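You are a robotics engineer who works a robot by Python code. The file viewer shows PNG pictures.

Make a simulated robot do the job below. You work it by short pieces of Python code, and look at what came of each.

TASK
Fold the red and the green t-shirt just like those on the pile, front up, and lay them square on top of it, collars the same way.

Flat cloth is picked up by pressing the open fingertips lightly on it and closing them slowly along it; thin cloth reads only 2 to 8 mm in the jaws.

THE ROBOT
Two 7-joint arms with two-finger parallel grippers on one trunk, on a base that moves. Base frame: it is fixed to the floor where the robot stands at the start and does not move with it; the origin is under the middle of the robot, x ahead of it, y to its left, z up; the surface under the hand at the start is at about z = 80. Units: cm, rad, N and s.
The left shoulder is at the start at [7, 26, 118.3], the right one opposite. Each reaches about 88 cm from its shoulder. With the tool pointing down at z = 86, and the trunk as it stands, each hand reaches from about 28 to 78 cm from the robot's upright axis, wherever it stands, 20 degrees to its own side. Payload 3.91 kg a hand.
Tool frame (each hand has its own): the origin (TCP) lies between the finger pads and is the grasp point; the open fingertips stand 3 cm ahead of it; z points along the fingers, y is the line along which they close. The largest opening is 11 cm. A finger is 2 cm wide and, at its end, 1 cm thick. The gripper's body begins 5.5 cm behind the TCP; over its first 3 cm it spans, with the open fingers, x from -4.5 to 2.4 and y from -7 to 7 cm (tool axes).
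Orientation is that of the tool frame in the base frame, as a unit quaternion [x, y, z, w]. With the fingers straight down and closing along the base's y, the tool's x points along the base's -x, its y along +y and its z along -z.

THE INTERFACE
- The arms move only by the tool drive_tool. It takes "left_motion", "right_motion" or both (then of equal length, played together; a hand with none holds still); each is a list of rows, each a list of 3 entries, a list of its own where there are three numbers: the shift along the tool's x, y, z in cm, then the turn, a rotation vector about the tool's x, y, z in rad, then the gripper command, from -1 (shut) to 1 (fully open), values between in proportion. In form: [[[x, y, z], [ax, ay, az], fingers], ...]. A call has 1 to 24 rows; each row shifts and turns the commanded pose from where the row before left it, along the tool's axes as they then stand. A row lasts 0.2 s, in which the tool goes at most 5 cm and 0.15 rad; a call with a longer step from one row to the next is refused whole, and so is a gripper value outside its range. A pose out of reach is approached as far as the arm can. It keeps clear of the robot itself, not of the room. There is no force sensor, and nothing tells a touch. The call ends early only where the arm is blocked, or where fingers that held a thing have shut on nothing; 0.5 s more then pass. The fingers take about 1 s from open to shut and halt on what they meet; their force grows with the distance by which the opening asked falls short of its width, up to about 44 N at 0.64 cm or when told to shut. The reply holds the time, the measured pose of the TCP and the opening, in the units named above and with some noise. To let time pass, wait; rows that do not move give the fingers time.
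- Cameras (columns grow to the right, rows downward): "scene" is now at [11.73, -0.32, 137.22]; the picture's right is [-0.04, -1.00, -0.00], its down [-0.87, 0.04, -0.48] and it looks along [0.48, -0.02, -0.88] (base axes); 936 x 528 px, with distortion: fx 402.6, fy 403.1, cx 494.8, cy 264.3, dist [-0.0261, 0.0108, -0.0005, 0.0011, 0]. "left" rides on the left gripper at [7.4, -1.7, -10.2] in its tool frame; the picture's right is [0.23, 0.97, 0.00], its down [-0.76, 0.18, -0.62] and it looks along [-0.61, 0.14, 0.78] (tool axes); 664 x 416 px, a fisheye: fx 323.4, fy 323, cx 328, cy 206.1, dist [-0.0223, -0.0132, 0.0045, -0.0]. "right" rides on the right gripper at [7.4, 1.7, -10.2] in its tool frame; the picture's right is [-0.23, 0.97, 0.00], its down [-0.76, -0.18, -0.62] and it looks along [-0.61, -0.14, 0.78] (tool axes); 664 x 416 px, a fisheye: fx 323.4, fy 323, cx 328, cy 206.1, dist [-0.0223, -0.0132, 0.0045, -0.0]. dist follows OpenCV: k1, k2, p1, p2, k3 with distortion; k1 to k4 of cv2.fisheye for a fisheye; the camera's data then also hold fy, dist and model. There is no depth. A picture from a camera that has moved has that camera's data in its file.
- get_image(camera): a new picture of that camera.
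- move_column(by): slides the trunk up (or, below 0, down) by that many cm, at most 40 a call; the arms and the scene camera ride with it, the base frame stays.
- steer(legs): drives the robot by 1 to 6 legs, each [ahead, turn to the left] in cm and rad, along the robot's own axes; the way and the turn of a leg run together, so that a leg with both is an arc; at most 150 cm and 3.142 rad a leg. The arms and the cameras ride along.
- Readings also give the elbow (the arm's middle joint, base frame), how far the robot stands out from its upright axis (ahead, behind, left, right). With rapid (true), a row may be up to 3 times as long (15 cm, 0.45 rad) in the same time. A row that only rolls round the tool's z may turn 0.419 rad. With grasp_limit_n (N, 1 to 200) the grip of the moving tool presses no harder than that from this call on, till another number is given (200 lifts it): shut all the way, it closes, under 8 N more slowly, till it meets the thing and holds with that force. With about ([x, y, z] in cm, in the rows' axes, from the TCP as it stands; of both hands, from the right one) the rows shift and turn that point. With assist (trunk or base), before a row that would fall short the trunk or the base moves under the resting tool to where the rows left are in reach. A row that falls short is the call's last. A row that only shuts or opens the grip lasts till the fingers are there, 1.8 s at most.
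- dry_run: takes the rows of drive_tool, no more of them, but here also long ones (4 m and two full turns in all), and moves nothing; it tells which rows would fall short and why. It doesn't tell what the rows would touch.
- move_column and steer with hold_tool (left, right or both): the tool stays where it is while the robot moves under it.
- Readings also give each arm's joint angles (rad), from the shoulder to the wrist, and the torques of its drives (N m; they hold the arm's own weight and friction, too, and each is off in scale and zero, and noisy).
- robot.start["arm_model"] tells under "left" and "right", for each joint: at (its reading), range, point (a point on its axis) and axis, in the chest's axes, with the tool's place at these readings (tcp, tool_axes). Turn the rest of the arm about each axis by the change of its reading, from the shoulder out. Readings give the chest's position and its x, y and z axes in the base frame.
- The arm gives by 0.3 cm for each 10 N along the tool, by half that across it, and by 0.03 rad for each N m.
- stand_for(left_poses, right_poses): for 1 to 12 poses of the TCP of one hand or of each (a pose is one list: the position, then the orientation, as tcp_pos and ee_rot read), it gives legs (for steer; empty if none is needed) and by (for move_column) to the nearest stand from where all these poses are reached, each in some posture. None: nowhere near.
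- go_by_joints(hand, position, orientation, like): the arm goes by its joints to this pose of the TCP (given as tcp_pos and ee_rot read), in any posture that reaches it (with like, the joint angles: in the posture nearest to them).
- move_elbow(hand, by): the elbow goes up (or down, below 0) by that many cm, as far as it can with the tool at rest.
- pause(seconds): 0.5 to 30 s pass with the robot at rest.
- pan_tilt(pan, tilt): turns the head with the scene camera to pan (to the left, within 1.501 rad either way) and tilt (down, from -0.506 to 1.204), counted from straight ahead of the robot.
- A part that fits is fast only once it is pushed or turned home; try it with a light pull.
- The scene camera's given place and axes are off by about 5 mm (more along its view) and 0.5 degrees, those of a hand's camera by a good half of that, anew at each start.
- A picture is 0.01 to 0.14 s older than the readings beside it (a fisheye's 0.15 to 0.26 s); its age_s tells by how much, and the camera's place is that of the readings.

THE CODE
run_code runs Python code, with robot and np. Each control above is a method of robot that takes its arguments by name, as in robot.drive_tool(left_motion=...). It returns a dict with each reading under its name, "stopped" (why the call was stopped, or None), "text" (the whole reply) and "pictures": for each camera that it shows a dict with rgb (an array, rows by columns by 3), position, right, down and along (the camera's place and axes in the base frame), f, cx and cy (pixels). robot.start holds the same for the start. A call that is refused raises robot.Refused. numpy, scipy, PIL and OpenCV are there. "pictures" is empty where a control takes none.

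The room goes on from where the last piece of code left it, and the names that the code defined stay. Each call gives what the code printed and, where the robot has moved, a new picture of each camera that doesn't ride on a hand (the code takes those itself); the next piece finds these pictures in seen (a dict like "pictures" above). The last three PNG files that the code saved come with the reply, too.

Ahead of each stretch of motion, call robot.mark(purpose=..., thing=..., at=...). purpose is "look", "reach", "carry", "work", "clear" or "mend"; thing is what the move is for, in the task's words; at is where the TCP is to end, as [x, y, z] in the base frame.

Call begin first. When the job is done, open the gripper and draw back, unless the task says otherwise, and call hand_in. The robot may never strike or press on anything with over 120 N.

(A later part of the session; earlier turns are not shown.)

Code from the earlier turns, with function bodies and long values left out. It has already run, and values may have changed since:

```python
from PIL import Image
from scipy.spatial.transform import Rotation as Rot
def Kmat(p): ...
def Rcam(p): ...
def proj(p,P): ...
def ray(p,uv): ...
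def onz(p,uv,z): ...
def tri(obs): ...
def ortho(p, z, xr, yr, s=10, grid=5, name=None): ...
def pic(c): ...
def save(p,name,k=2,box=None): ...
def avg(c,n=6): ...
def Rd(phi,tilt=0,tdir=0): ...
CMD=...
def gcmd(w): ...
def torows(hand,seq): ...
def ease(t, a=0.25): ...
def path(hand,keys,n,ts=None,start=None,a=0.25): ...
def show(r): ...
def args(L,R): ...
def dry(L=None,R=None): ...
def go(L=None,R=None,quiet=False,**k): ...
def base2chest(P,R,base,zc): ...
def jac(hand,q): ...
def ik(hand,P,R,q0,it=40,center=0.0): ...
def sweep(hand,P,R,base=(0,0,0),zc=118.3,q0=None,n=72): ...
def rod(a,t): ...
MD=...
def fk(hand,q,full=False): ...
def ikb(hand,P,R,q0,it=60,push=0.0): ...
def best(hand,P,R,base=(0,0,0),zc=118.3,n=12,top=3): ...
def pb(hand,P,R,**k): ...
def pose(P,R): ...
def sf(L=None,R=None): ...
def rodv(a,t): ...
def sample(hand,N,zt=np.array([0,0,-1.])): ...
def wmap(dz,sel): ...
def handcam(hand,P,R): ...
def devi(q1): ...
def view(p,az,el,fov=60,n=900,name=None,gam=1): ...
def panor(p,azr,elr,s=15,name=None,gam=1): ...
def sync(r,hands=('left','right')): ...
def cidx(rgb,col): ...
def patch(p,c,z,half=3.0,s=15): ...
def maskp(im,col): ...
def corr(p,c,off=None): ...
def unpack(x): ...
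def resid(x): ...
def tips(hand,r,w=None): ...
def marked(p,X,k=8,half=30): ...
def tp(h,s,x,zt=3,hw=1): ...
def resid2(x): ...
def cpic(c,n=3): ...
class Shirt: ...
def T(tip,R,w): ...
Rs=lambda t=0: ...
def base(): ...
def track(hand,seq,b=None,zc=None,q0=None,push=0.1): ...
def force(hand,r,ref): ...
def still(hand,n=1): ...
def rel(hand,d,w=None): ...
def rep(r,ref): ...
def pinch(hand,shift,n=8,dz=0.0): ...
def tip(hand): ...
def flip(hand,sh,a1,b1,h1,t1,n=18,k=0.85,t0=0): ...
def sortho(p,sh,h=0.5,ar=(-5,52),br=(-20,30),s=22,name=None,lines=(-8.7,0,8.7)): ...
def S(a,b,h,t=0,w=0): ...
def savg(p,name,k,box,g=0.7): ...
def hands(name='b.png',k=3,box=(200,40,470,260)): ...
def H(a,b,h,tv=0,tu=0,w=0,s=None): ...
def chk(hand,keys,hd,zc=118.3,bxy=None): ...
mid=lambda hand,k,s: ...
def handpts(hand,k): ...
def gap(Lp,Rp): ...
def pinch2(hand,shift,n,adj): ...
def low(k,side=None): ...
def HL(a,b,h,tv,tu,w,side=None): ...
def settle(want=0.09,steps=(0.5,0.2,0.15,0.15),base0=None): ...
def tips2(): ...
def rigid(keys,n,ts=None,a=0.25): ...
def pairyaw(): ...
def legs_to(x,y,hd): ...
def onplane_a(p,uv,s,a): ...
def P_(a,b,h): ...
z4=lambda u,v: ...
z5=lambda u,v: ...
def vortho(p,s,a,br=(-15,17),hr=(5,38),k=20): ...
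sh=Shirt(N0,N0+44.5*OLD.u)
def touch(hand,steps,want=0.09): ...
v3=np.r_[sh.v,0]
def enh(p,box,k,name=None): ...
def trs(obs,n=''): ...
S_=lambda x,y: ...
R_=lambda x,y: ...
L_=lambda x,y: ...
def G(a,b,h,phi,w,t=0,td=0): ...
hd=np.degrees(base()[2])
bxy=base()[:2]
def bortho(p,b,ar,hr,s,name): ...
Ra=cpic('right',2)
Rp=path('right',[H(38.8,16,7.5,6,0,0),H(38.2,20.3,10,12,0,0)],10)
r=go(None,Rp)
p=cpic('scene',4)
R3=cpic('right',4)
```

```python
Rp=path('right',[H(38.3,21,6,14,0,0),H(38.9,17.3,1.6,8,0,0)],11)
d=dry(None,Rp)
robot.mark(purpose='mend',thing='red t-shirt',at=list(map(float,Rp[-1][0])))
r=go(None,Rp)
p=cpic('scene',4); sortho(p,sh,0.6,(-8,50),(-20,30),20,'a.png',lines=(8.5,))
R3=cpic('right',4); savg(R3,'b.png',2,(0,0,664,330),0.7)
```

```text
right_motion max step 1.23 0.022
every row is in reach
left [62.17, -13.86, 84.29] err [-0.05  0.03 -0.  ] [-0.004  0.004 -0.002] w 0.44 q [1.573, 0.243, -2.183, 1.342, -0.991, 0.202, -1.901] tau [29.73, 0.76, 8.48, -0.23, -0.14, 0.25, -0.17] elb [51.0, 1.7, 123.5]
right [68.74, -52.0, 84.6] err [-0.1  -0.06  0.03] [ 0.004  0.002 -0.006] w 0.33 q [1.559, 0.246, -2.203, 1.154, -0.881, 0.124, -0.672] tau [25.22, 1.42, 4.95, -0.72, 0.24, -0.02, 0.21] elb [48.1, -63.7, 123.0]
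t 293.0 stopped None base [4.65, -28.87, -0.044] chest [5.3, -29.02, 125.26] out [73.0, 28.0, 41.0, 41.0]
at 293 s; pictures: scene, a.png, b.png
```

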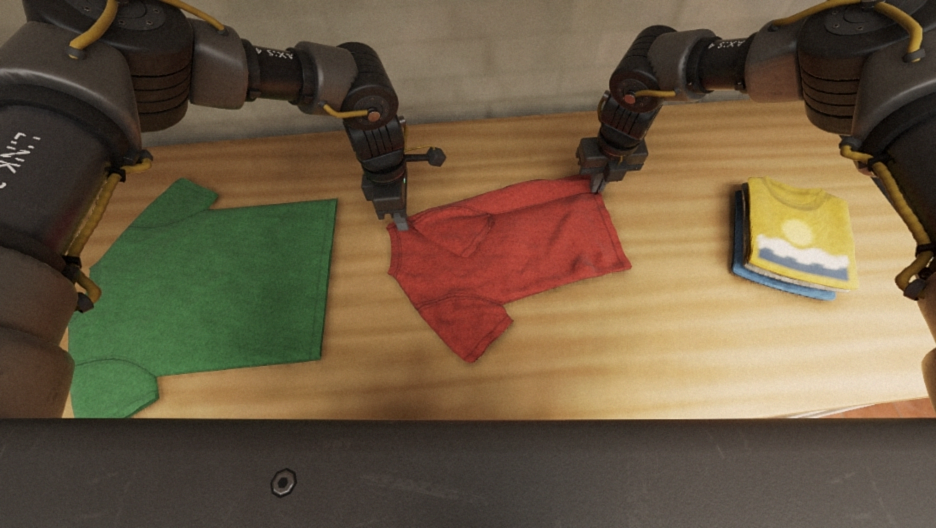

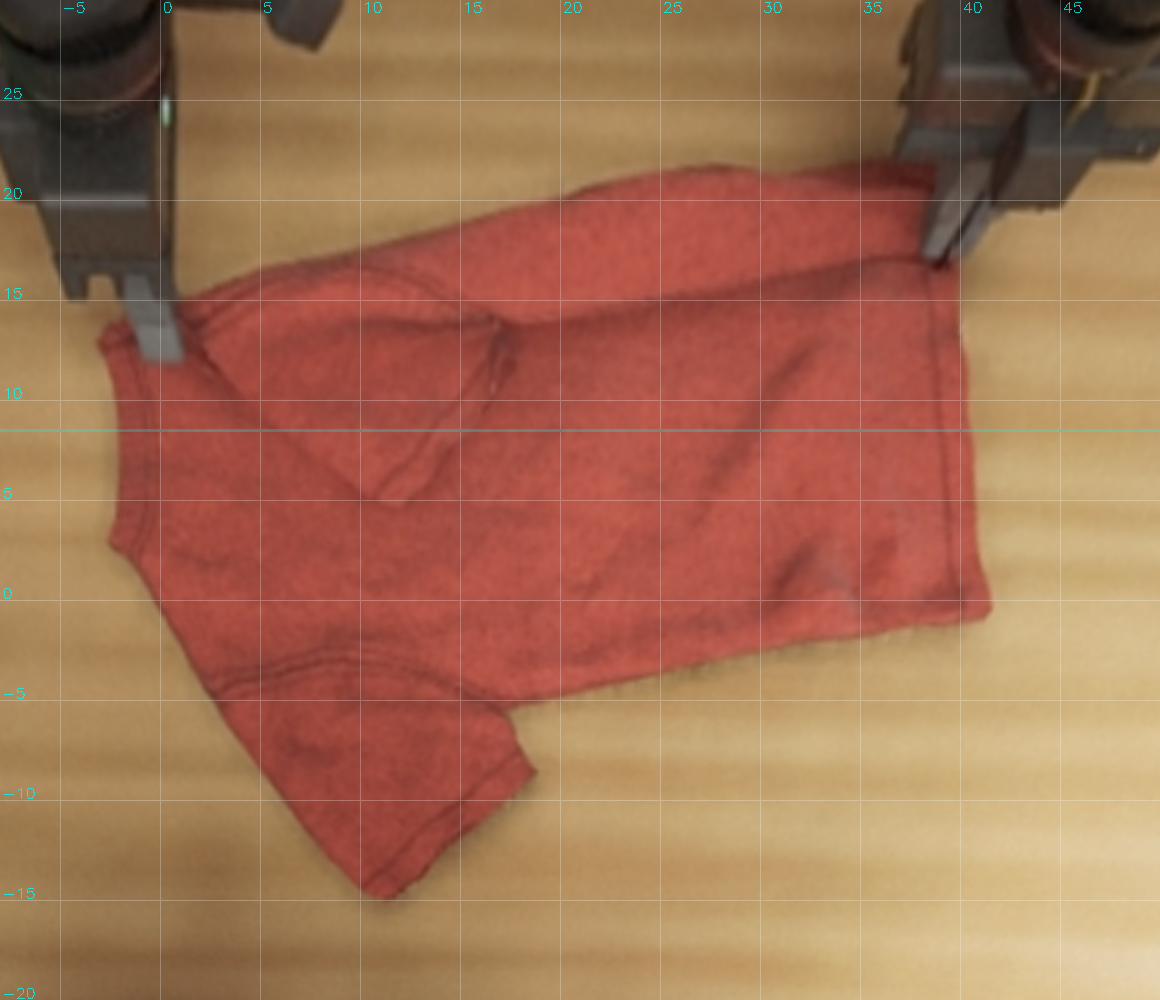

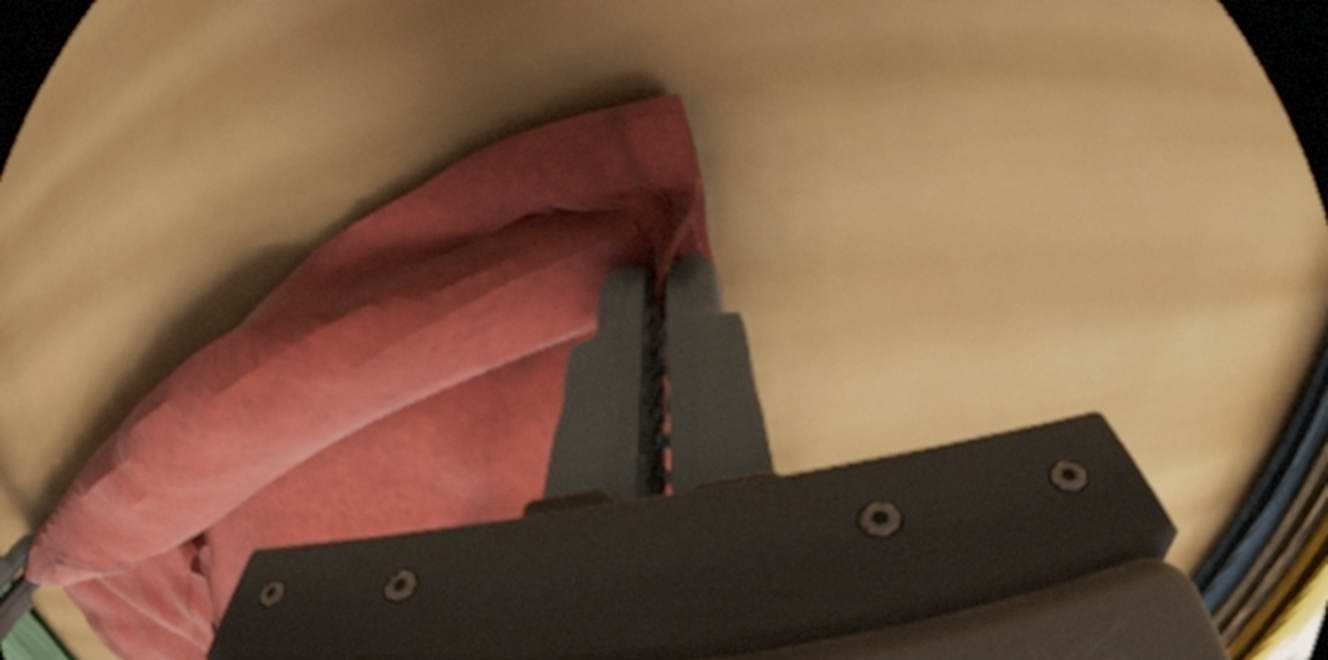

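```python
Lp=path('left',[S(0.5,13.5,0.9,0,2.4),S(0.5,16.5,0.95,0,2.6),S(2,15,6,0,3.6),S(7,0,10,0,4.0)],22,ts=[0.25,0.45,0.62,1],a=0.1)
Rp=path('right',[H(39.9,17.3,1.0,4,0,2.4),H(43,17.6,1.0,2,0,2.6),G(43,15,6,-15,3.4),G(41,6,10,-62,3.6)],22,ts=[0.25,0.45,0.62,1],a=0.1)
d=dry(Lp,Rp)
robot.mark(purpose='clear',thing='red t-shirt',at=list(map(float,Lp[-1][0])))
r=go(Lp,Rp)
p=cpic('scene',4); sortho(p,sh,0.6,(-8,50),(-20,30),20,'a.png',lines=(8.5,))
L3=cpic('left',3);R3=cpic('right',3)
Image.fromarray(np.hstack([L3['rgb'],R3['rgb']])).resize((1992,624),Image.BICUBIC).save('b.png')
```

```text
left_motion max step 2.82 0.014
right_motion max step 2.07 0.109
every row is in reach
left [49.84, -21.2, 93.05] err [-0.11 -0.01  0.05] [ 0.    -0.003 -0.002] w 4.07 q [1.726, 0.211, -1.998, 1.967, -1.148, -0.012, -1.314] tau [25.53, 1.5, 10.07, 0.46, 0.03, 0.26, -0.16] elb [50.9, 0.2, 129.4]
right [58.06, -54.78, 93.03] err [-0.05 -0.05  0.03] [-0.002 -0.003 -0.005] w 3.66 q [1.684, 0.504, -1.969, 1.679, -1.222, 0.058, 0.637] tau [21.52, -0.06, 6.73, 0.11, 0.05, 0.3, 0.15] elb [44.8, -72.6, 127.6]
t 298.2 stopped None base [4.65, -28.87, -0.044] chest [5.3, -29.05, 124.83] out [60.0, 28.0, 38.0, 50.0]
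at 298 s; pictures: scene, a.png, b.png
```

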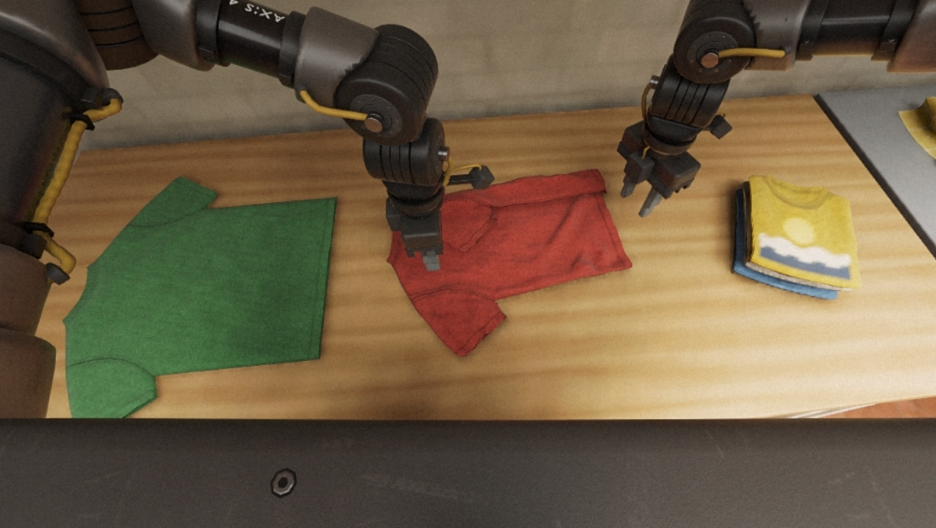

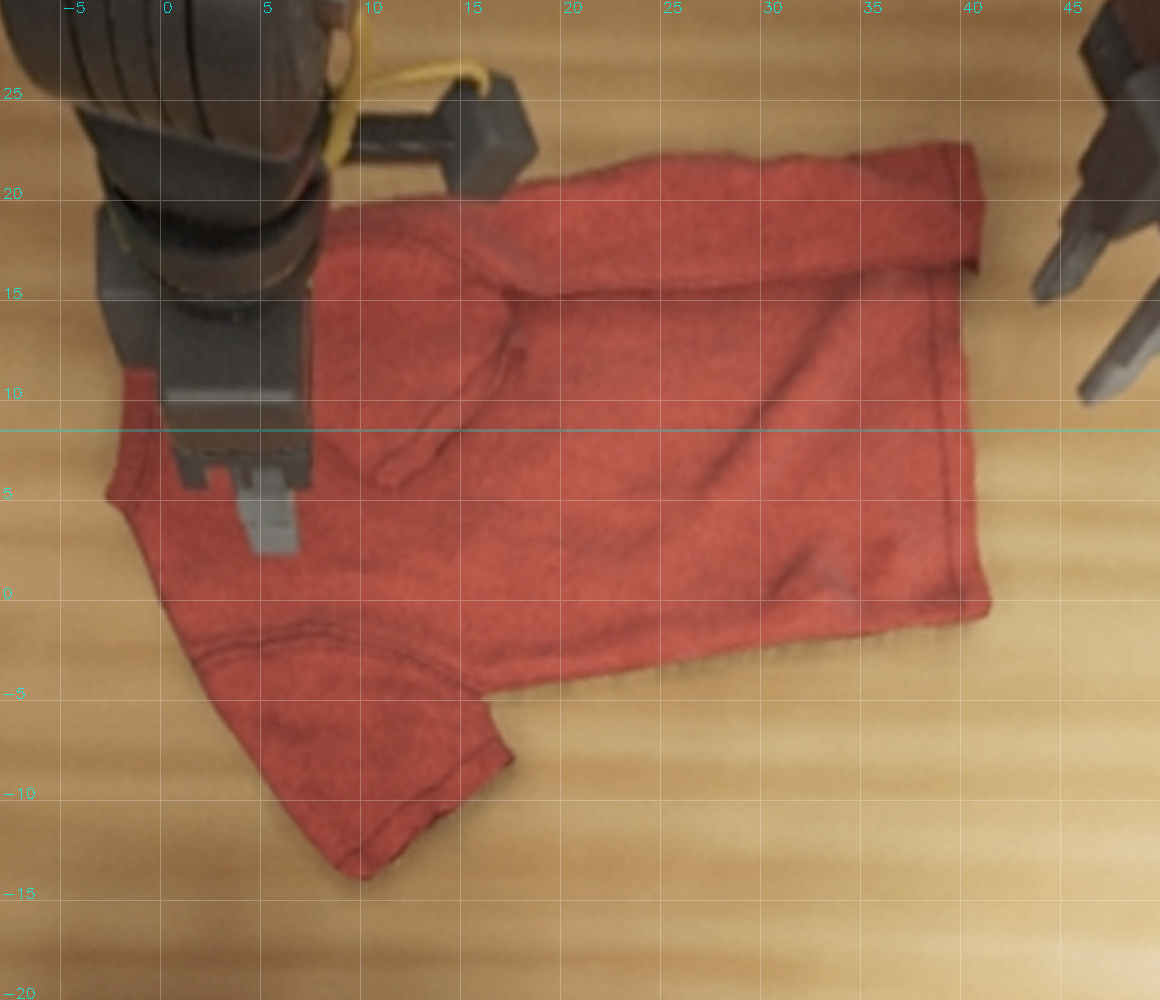

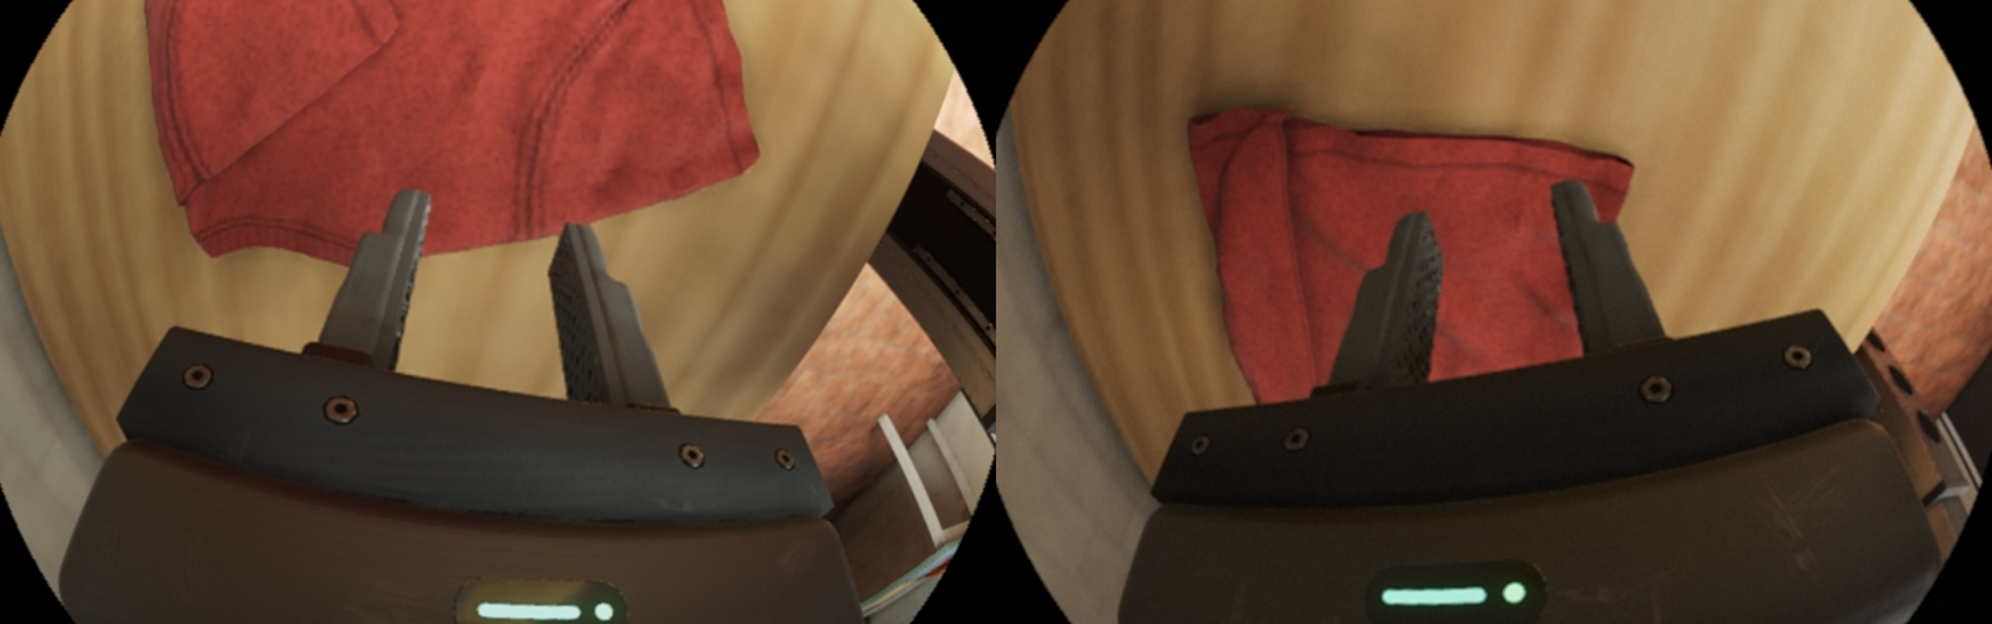

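```python
SH1=sh
def frame(s,a,b,deg,L=45):
    N=s.w(a,b,0)[:2]; az=np.radians(s.au+deg); return Shirt(N,N+L*np.array([np.cos(az),np.sin(az)]))
sh=frame(SH1,-2.7,10.2,7); print(vars(sh))
Lp=path('left',[S(10,-17,6,0,4.0),S(10.2,-22.0,2.2,0,4.0)],12); Rp=path('right',[S(41.5,-13,5.5,0,3.6),S(41,-13.5,2.2,0,3.6)],12)
d=dry(Lp,Rp)
robot.mark(purpose='reach',thing='red t-shirt',at=list(map(float,Lp[-1][0])))
r=go(Lp,Rp)
L3=cpic('left',3);R3=cpic('right',3)
a=sortho(L3,sh,0.3,(3,19),(-29,-13),36,lines=()); b=sortho(R3,sh,0.3,(33,49),(-21,-5),36,lines=())
Image.fromarray(np.hstack([a,b])).save('a.png')
```

```text
{'N': array([ 59.50642742, -10.8531492 ]), 'L': np.float64(45.0), 'u': array([ 0.1851018 , -0.98271935]), 'v': array([0.98271935, 0.1851018 ]), 'au': np.float64(-79.33293228119689), 'av': np.float64(10.66706771880311)}
left_motion max step 1.5 0.026
right_motion max step 1.08 0.053
every row is in reach
left [39.69, -24.95, 85.32] err [-0.08 -0.    0.12] [0.003 0.    0.001] w 4.07 q [1.518, 0.019, -2.065, 2.073, -1.155, -0.278, -0.902] tau [22.39, -0.56, 9.63, 1.89, -0.19, 0.18, -0.09] elb [51.0, -7.0, 121.7]
right [53.79, -53.7, 85.26] err [-0.04 -0.06  0.06] [-0.001 -0.004 -0.002] w 3.66 q [1.501, 0.513, -1.963, 1.74, -1.159, -0.134, 0.983] tau [21.19, 1.47, 6.34, 1.79, 0.02, 0.18, 0.25] elb [44.6, -72.9, 121.6]
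t 301.0 stopped None base [4.65, -28.87, -0.044] chest [5.29, -29.05, 125.17] out [56.0, 28.0, 33.0, 50.0]
at 301 s; pictures: scene, a.png
```

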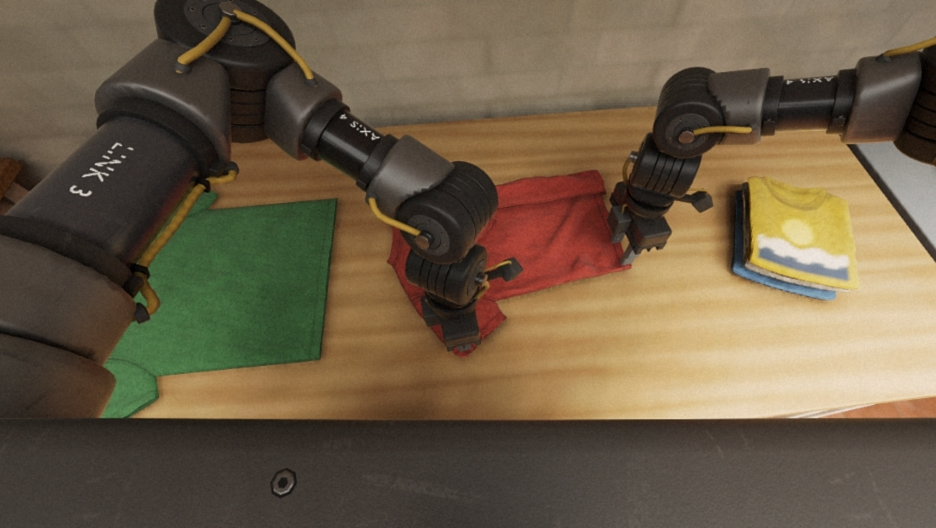

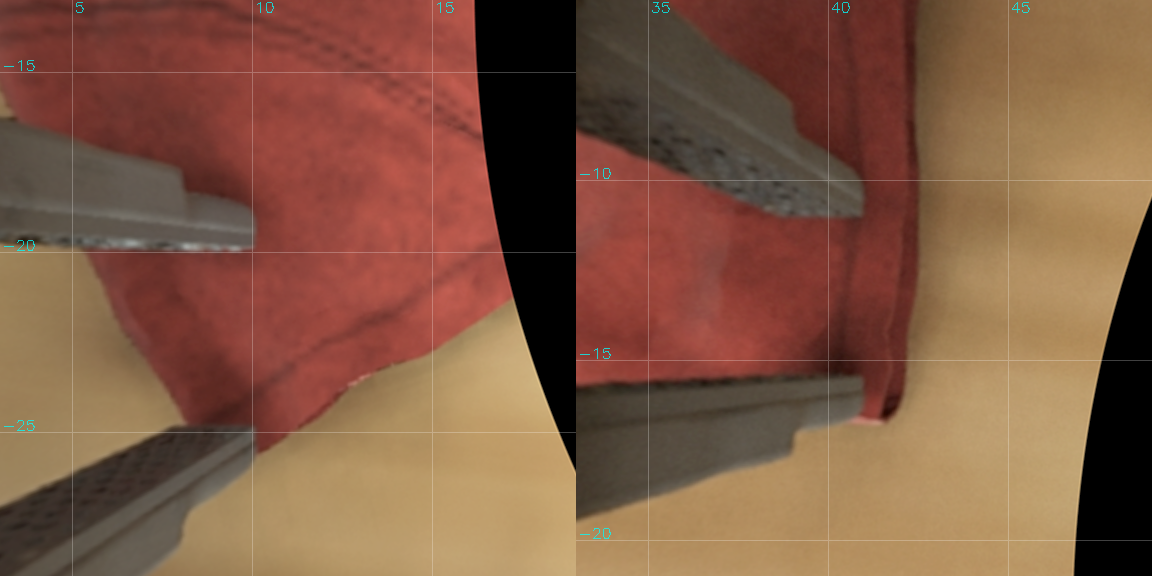

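```python
Lp=path('left',[S(9.8,-22.1,0.14,0,4.0)],5); Rp=path('right',[S(40.5,-13.6,0.14,0,3.6)],5)
robot.mark(purpose='reach',thing='red t-shirt',at=list(map(float,Lp[-1][0])))
r=go(Lp,Rp,quiet=True); dz={h:r[h+'_tcp_pos'][2]-CMD[h][0][2] for h in ('left','right')}; print(dz)
v3=np.r_[sh.v,0]; u3=np.r_[sh.u,0]
adj={h:float(np.clip(dz[h]-0.15,-0.12,0.15)) for h in dz}
r=go(pinch2('left',1.8*v3,8,adj['left']),pinch2('right',1.6*v3,8,adj['right']))
L3=cpic('left',2);R3=cpic('right',2); hands()
```

```text
{'left': np.float64(0.12000000000000455), 'right': np.float64(0.12999999999999545)}
left [41.19, -24.22, 83.28] err [-0.18  0.02  0.17] [ 0.001  0.004 -0.005] w 0.33 q [1.48, 0.056, -2.087, 2.0, -1.124, -0.29, -1.016] tau [22.54, -1.13, 7.92, 1.9, -0.13, 0.15, -0.15] elb [51.0, -5.6, 120.2]
right [55.09, -52.94, 83.28] err [-0.12 -0.07  0.16] [-0.001 -0.002  0.002] w 0.33 q [1.459, 0.471, -1.965, 1.641, -1.133, -0.131, 0.929] tau [20.27, 1.66, 5.48, 1.29, 0.07, 0.11, 0.19] elb [45.1, -71.4, 120.1]
t 306.2 stopped None base [4.65, -28.87, -0.044] chest [5.23, -29.03, 125.18] out [57.0, 28.0, 33.0, 48.0]
at 306 s; pictures: scene, b.png
```

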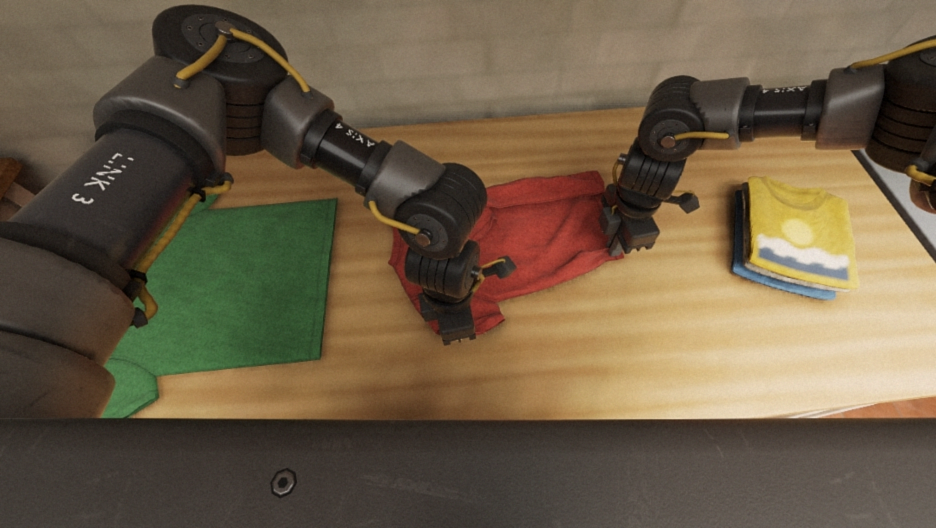

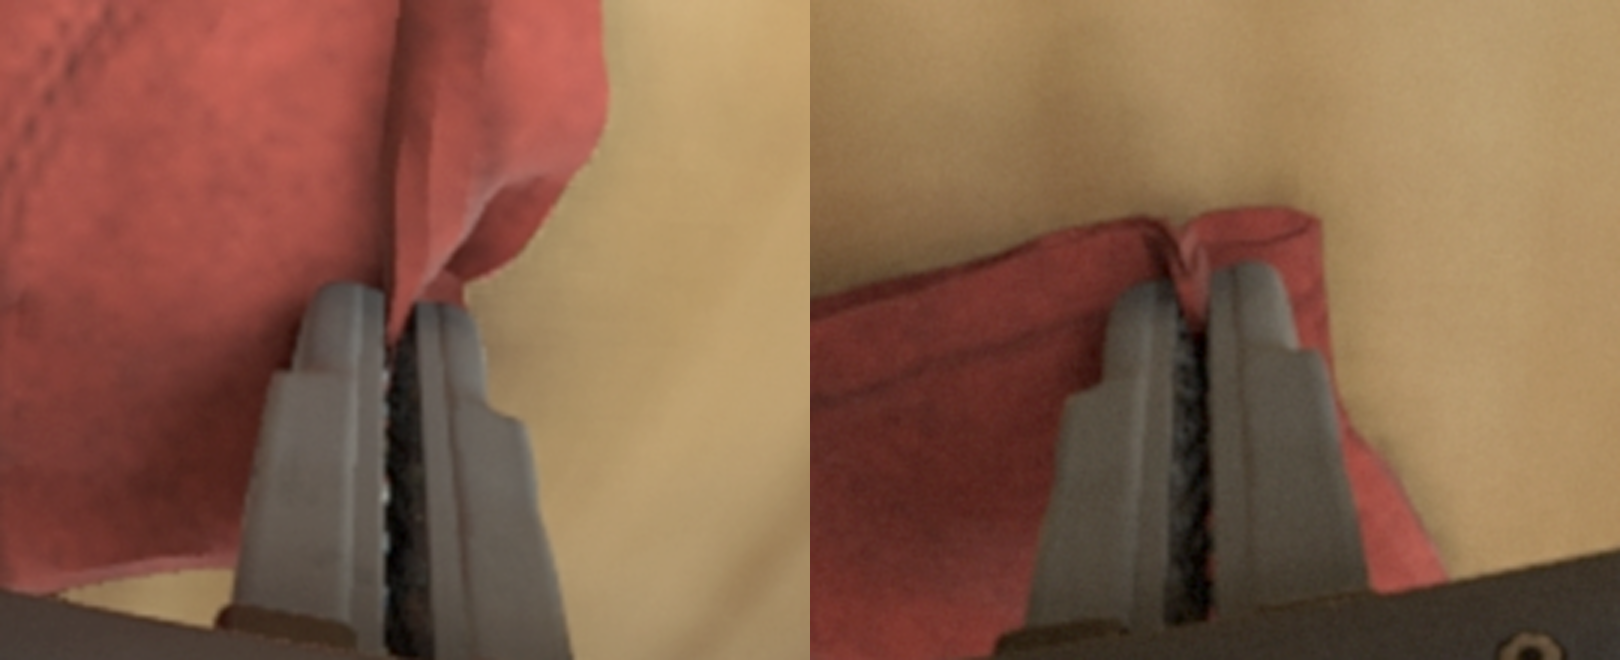

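```python
SH2=sh; sh=frame(SH1,-4,4.8,-0.5); u3=np.r_[sh.u,0]; v3=np.r_[sh.v,0]
mL=[(CMD['left'][0]+[-0.8,0.2,1.2],CMD['left'][1],0),S(9.6,-20.3,1.5,0,0)]
mR=[(CMD['right'][0]+[-1.5,0,1.2],CMD['right'][1],0),S(41.1,-12.0,1.5,0,0)]
Lp=path('left',mL,13,ts=[0.2,1]); Rp=path('right',mR,13,ts=[0.2,1])
print(chk('left',Lp[::3],hd,125,bxy)); d=dry(Lp,Rp)
robot.mark(purpose='work',thing='red t-shirt',at=list(map(float,Lp[-1][0])))
r=go(Lp,Rp)
p=cpic('scene',4); sortho(p,sh,0.6,(-6,52),(-28,16),20,'a.png')
```

```text
0.0/0.40j5 0.0/0.39j5 0.0/0.38j4 0.0/0.28j4 0.0/0.23j4
left_motion max step 1.12 0.017
right_motion max step 1.38 0.017
every row is in reach
left [34.2, -20.59, 84.55] err [-0.1   0.02  0.05] [-0.003 -0.     0.004] w 0.33 q [1.478, 0.03, -2.143, 2.29, -1.178, -0.443, -0.84] tau [20.37, -1.31, 8.0, 2.85, -0.18, 0.22, -0.07] elb [50.9, -6.4, 119.9]
right [44.23, -51.59, 84.52] err [-0.09  0.01  0.02] [0.001 0.001 0.004] w 0.33 q [1.442, 0.531, -1.963, 2.079, -1.215, -0.316, 1.41] tau [18.02, 1.16, 5.42, 3.02, -0.06, 0.12, 0.29] elb [44.0, -73.5, 119.5]
t 309.2 stopped None base [4.65, -28.87, -0.044] chest [5.29, -29.02, 125.11] out [52.0, 28.0, 33.0, 50.0]
at 309 s; pictures: scene, a.png
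```

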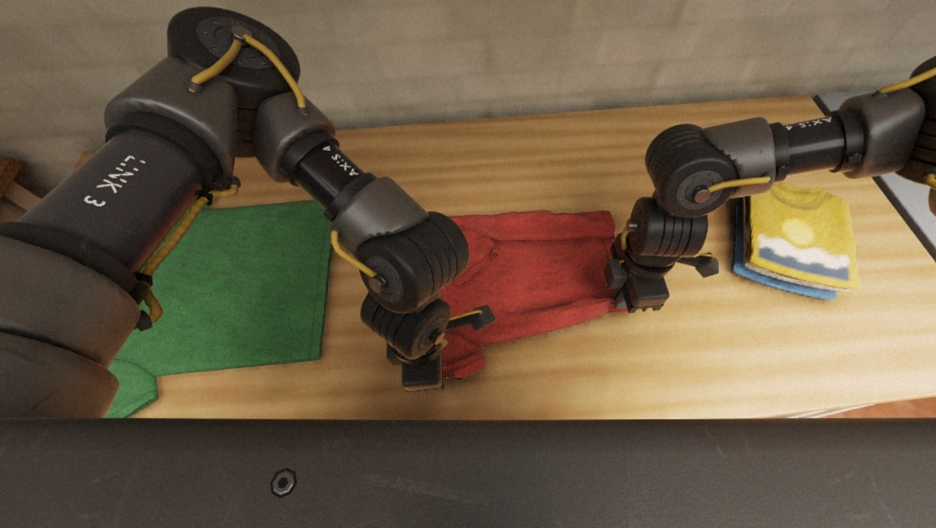

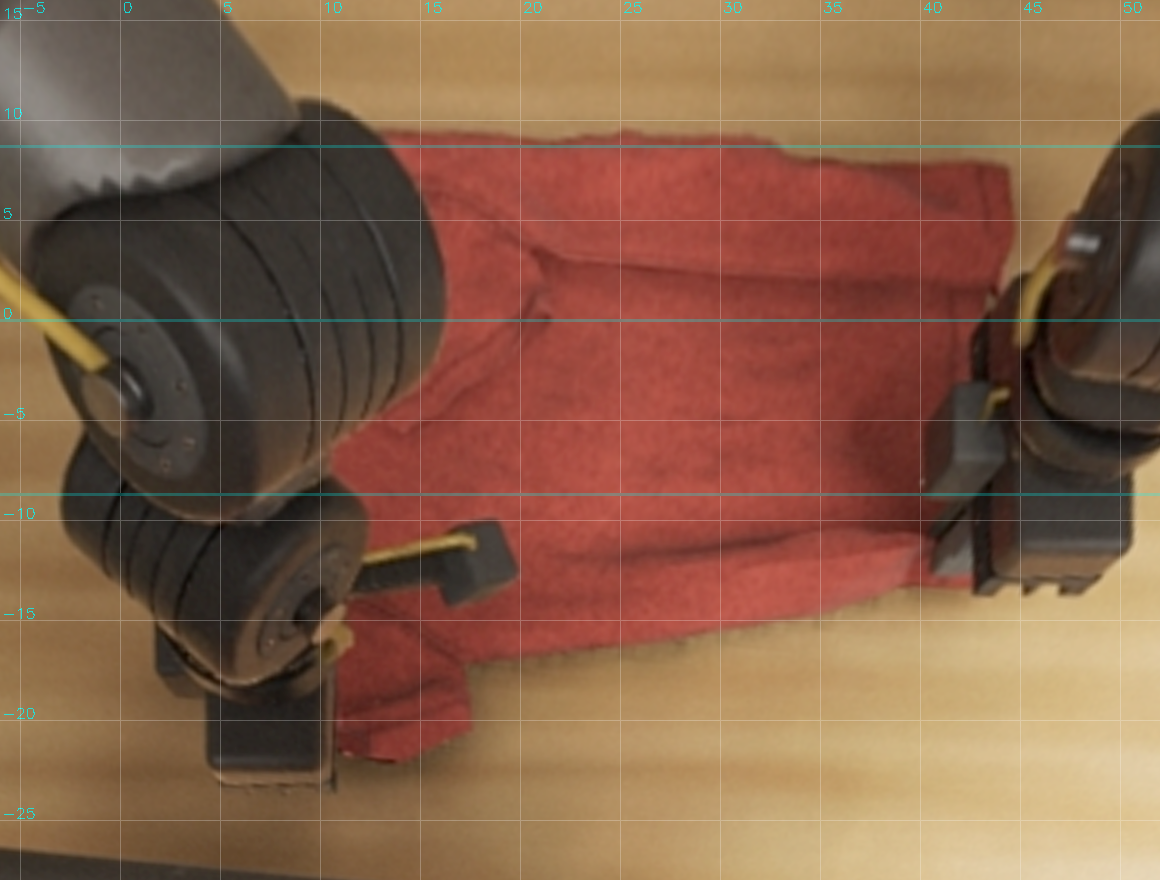

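```python
Lp=flip('left',sh,10.2,3.3,1.6,-18,n=18,k=0.85); Rp=flip('right',sh,41.4,-5.0,1.1,-18,n=18,k=0.9)
d=dry(Lp,Rp)
robot.mark(purpose='work',thing='red t-shirt',at=list(map(float,Lp[-1][0])))
r=go(Lp,Rp)
p=cpic('scene',4); sortho(p,sh,0.8,(-6,52),(-20,16),20,'a.png')
L3=cpic('left',3);R3=cpic('right',3)
Image.fromarray(np.hstack([L3['rgb'],R3['rgb']])).resize((1992,624),Image.BICUBIC).save('b.png')
```

```text
left_motion max step 2.63 0.022
right_motion max step 0.83 0.022
every row is in reach
left [58.7, -19.84, 84.52] err [-0.12  0.01  0.07] [-0.006  0.001  0.   ] w 0.33 q [1.541, 0.072, -2.196, 1.162, -1.077, 0.51, -1.915] tau [30.06, 0.17, 8.72, -1.35, -0.29, 0.45, -0.11] elb [51.2, -4.8, 122.2]
right [52.14, -51.48, 84.04] err [-0.11 -0.02  0.09] [-0.    -0.005 -0.002] w 0.33 q [1.503, 0.344, -2.056, 1.487, -1.213, 0.244, 1.04] tau [22.03, 0.94, 5.09, 1.35, -0.4, 0.41, 0.25] elb [47.0, -67.0, 121.2]
t 313.3 stopped None base [4.65, -28.87, -0.044] chest [5.28, -29.02, 125.16] out [65.0, 28.0, 34.0, 44.0]
at 313 s; pictures: scene, a.png, b.png
```

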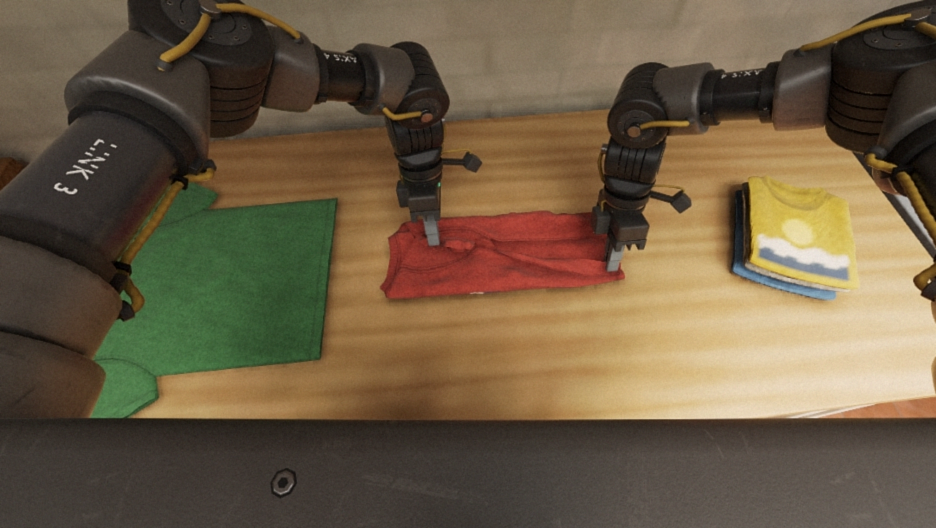

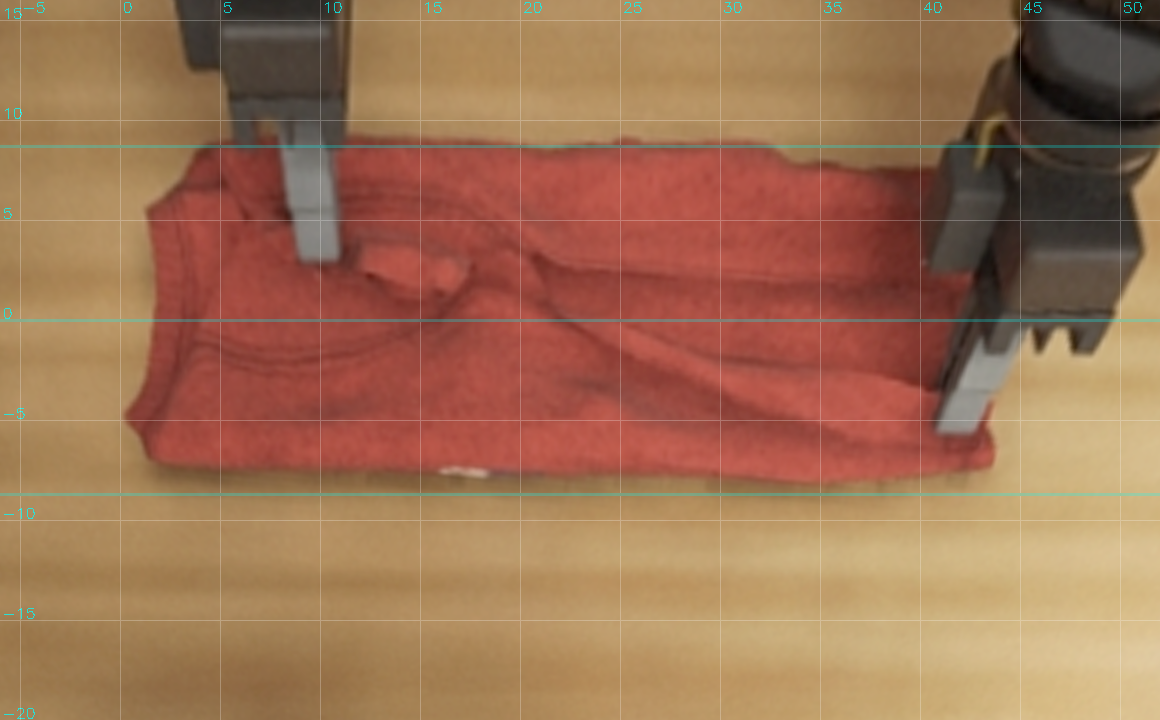

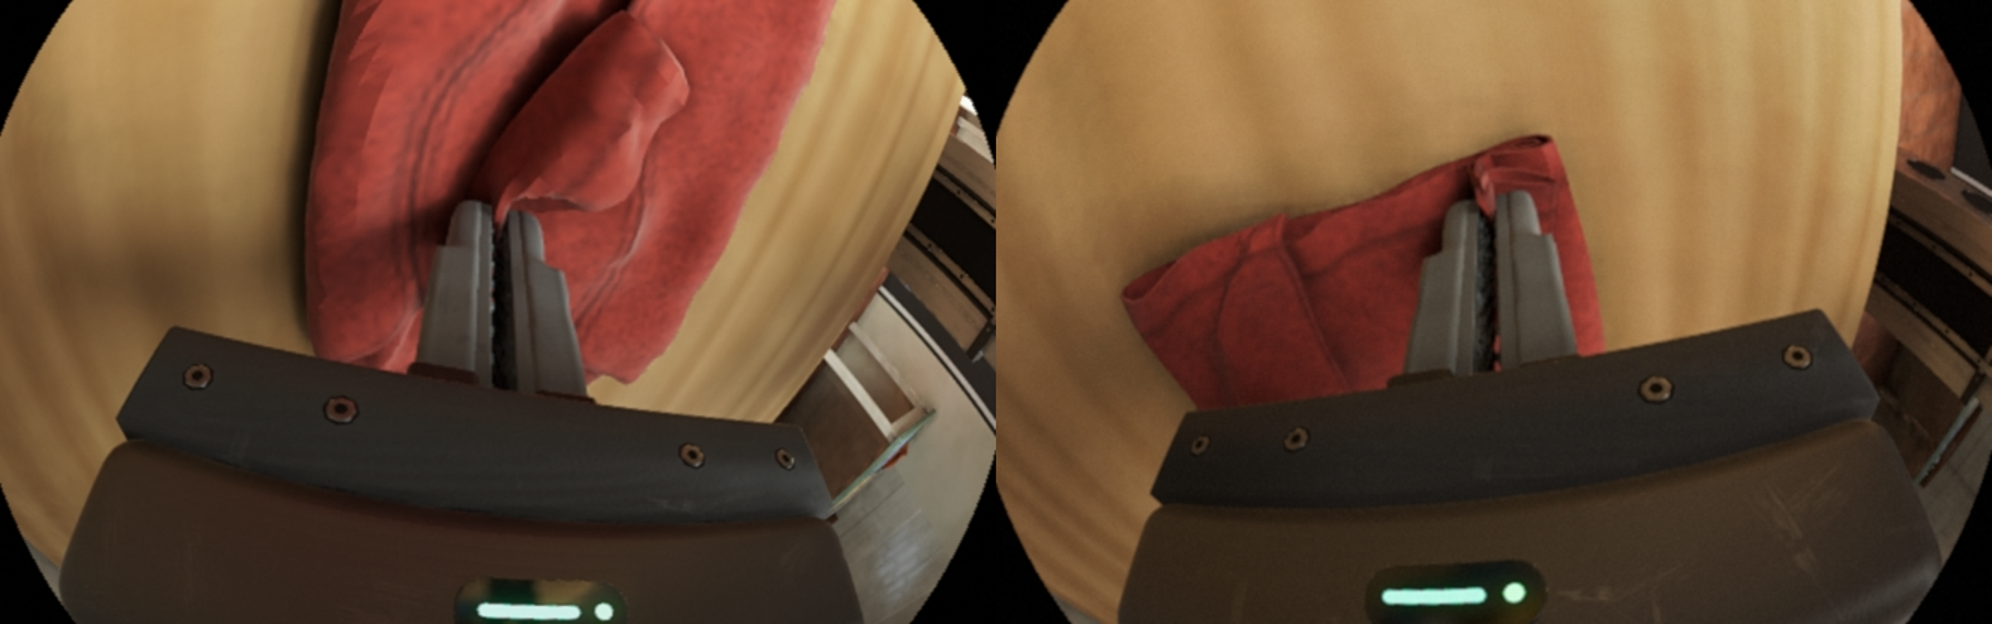

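```python
Lp=path('left',[S(10.2,1.8,1.4,-14,0),S(10.2,2.9,1.45,-8,2.6),S(10.2,6.6,1.5,0,2.6),S(10,8.5,6,0,3.4),G(12,10,12,-60,4.5)],22,ts=[0.14,0.38,0.62,0.8,1],a=0.1)
Rp=path('right',[S(41.4,-5.0,0.95,-14,0),S(41.4,-3.9,0.9,-8,2.6),S(41.4,-1.0,0.95,0,2.6),S(42,0,5.5,0,3.4),G(44,-3,11,-60,4.5)],22,ts=[0.14,0.38,0.62,0.8,1],a=0.1)
d=dry(Lp,Rp)
robot.mark(purpose='clear',thing='red t-shirt',at=list(map(float,Lp[-1][0])))
r=go(Lp,Rp)
p=cpic('scene',4); sortho(p,sh,0.8,(-6,52),(-16,16),20,'a.png')
L3=cpic('left',3);R3=cpic('right',3)
Image.fromarray(np.hstack([L3['rgb'],R3['rgb']])).resize((1992,624),Image.BICUBIC).save('b.png')
```

```text
left_motion max step 1.71 0.118
right_motion max step 1.79 0.118
every row is in reach
left [64.54, -21.28, 95.02] err [-0.14  0.05  0.02] [-0.004  0.     0.002] w 4.59 q [1.71, 0.129, -2.009, 1.319, -1.19, 0.237, -1.368] tau [30.34, 0.4, 9.8, -0.55, 0.01, 0.2, -0.26] elb [51.2, -2.9, 129.1]
right [53.34, -54.0, 94.01] err [-0.13 -0.    0.01] [-0.    -0.004 -0.   ] w 4.55 q [1.74, 0.536, -2.023, 1.902, -1.18, 0.019, 0.771] tau [19.7, -0.4, 6.27, 0.49, -0.01, 0.22, 0.27] elb [44.1, -73.7, 129.5]
t 318.4 stopped None base [4.65, -28.87, -0.044] chest [5.3, -29.02, 125.16] out [67.0, 28.0, 36.0, 50.0]
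at 318 s; pictures: scene, a.png, b.png
```

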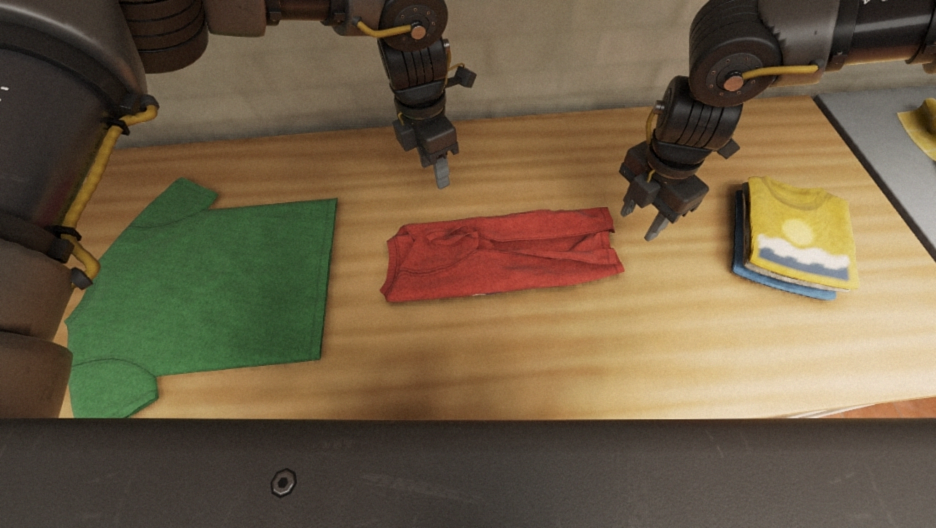

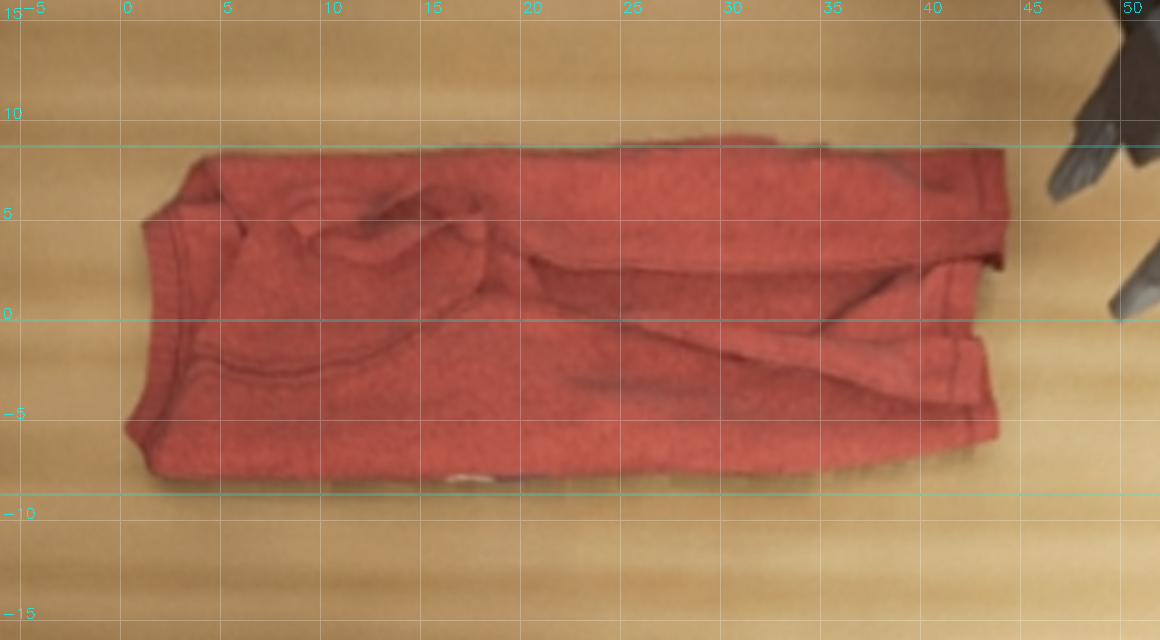

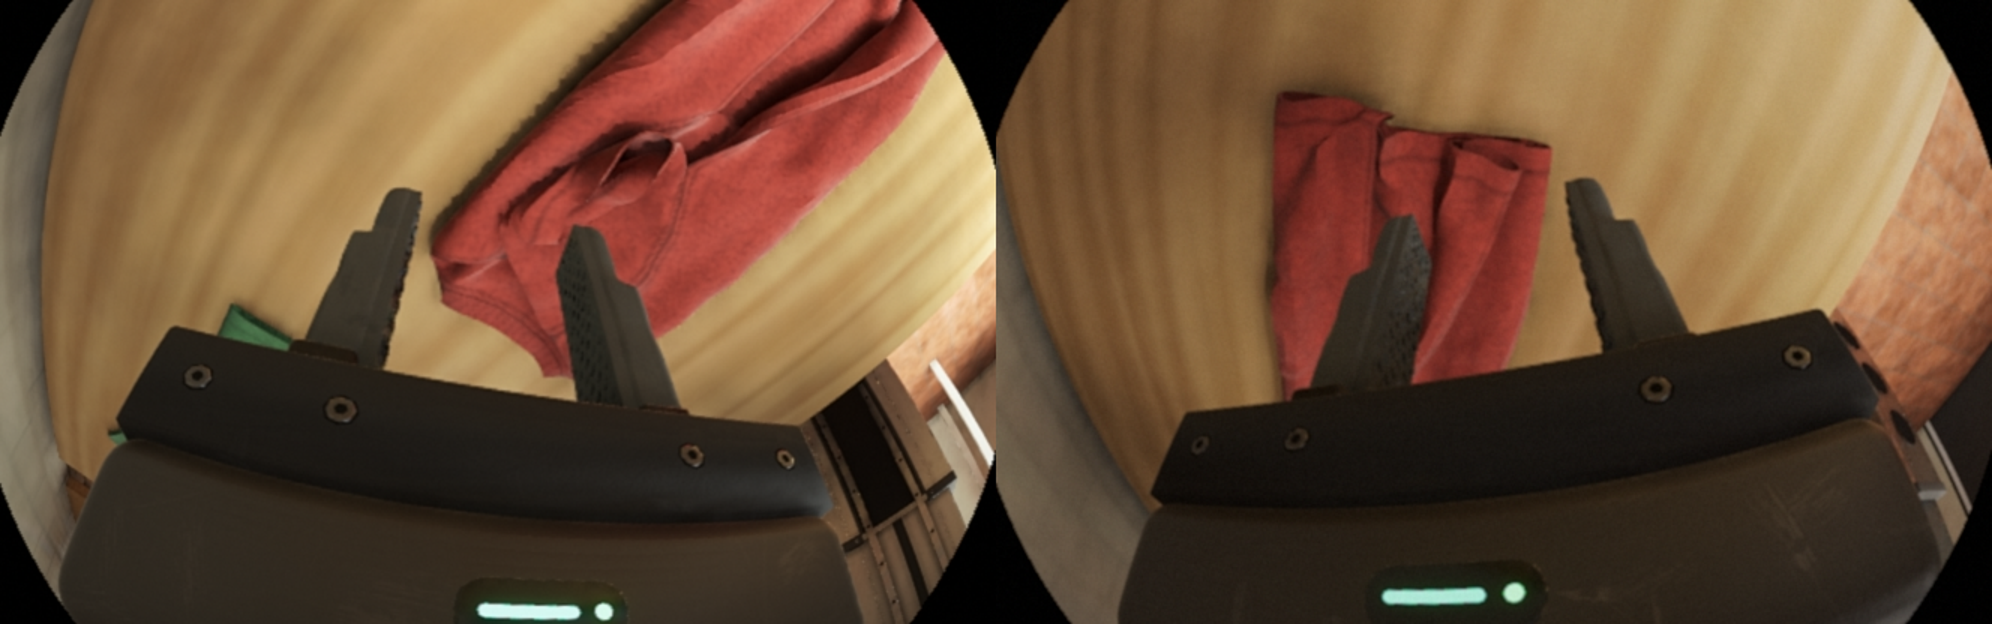

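```python
print(np.round(MD['right'][5],2)); print(np.round(MD['left'][5],2))
def HR(a,b,h,tv=0,tu=0,w=0,s=None):
    "like H, camera on the near side"
    k=H(a,b,h,tv,tu,w,s); return (k[0],k[1]*Rot.from_euler('z',np.pi),w)
for sep in (11,12,13):
    for tl,tr in ((0,0),(-6,6),(-6,14),(-10,18),(-12,22)):
        print(sep,tl,tr,gap([H(3,sep/2,0.3,tl,0,5)],[H(3,-sep/2,0.3,tr,0,5)]),gap([H(3,sep/2,0.3,tl,0,5)],[HR(3,-sep/2,0.3,tr,0,5)]))
for hdg in (-2.5,5,10,15):
    print(hdg,'L',chk('left',[H(10,8,8,-6,0,4),H(4.5,6.3,0.3,-6,6,4)],hdg,125,bxy),'R',chk('right',[H(30,-6,10,14,0,4),H(12,-6,8,14,0,4),H(2.5,-6,0.3,14,6,4)],hdg,125,bxy),'Rr',chk('right',[G(30,-6,10,-120,4),HR(12,-6,8,6,0,4),HR(2.5,-6,0.3,6,6,4)],hdg,125,bxy))
for hdg in (-10,-15,-20,-25):
    print(hdg,'L',chk('left',[H(22,6.3,19,-6,0,0),H(40,6.3,2,-6,-15,0),H(45,6.3,2,-6,0,0)],hdg,125,bxy),'R',chk('right',[H(22,-6,19,14,0,0),H(40,-6,2,14,-15,0),H(45,-6,2,14,0,0)],hdg,125,bxy))
```

```text
[[-1.15 -0.4  -2.57  0.03 -1.47 -2.01 -3.  ]
 [ 2.97  2.57  2.57  2.51  1.47  2.01  3.  ]]
[[-1.15 -0.4  -2.57  0.03 -1.47 -2.01 -3.  ]
 [ 2.97  2.57  2.57  2.51  1.47  2.01  3.  ]]
11 0 0 0.6 0.1
11 -6 6 1.2 3.8
11 -6 14 1.8 5.1
11 -10 18 3.5 6.4
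11 -12 22 5.0 7.4
12 0 0 0.9 0.9
12 -6 6 1.3 4.8
12 -6 14 2.6 6.1
12 -10 18 4.5 7.4
12 -12 22 5.9 8.4
13 0 0 0.7 1.9
13 -6 6 1.7 5.8
13 -6 14 3.5 7.1
13 -10 18 5.4 8.4
13 -12 22 6.8 9.4
-2.5 L 0.0/0.39j5 0.0/0.47j5 R 0.0/0.39j4 0.0/0.10j2 11.9/0.00j2 Rr 0.0/0.44j5 6.2/0.00j5 13.0/0.00j2
5 L 0.0/0.31j2 0.0/0.45j5 R 0.0/0.27j4 0.0/0.20j2 4.2/0.00j2 Rr 0.0/0.42j5 10.8/0.00j5 2.3/0.00j2
10 L 0.0/0.15j2 0.0/0.38j2 R 0.0/0.18j4 0.0/0.26j2 0.2/0.00j2 Rr 0.0/0.35j4 13.9/0.00j5 4.5/0.00j5
15 L 2.6/0.00j2 0.0/0.21j2 R 0.0/0.10j4 0.0/0.33j2 0.0/0.07j2 Rr 0.0/0.27j4 17.0/0.00j5 7.8/0.00j5
-10 L 0.0/0.40j5 27.2/0.00j3 21.8/0.00j3 R 0.0/0.24j2 0.0/0.58j4 0.0/0.46j5
-15 L 0.0/0.41j3 25.2/0.00j2 20.8/0.00j2 R 0.0/0.17j2 0.0/0.61j5 0.0/0.47j5
-20 L 0.0/0.40j5 24.0/0.00j2 13.1/0.00j2 R 0.0/0.10j2 0.0/0.61j5 0.0/0.48j5
-25 L 0.0/0.39j5 17.1/0.00j2 1.0/0.00j3 R 0.0/0.03j2 0.0/0.60j5 0.0/0.48j5
at 318 s; pictures: none, as the robot has not moved
```

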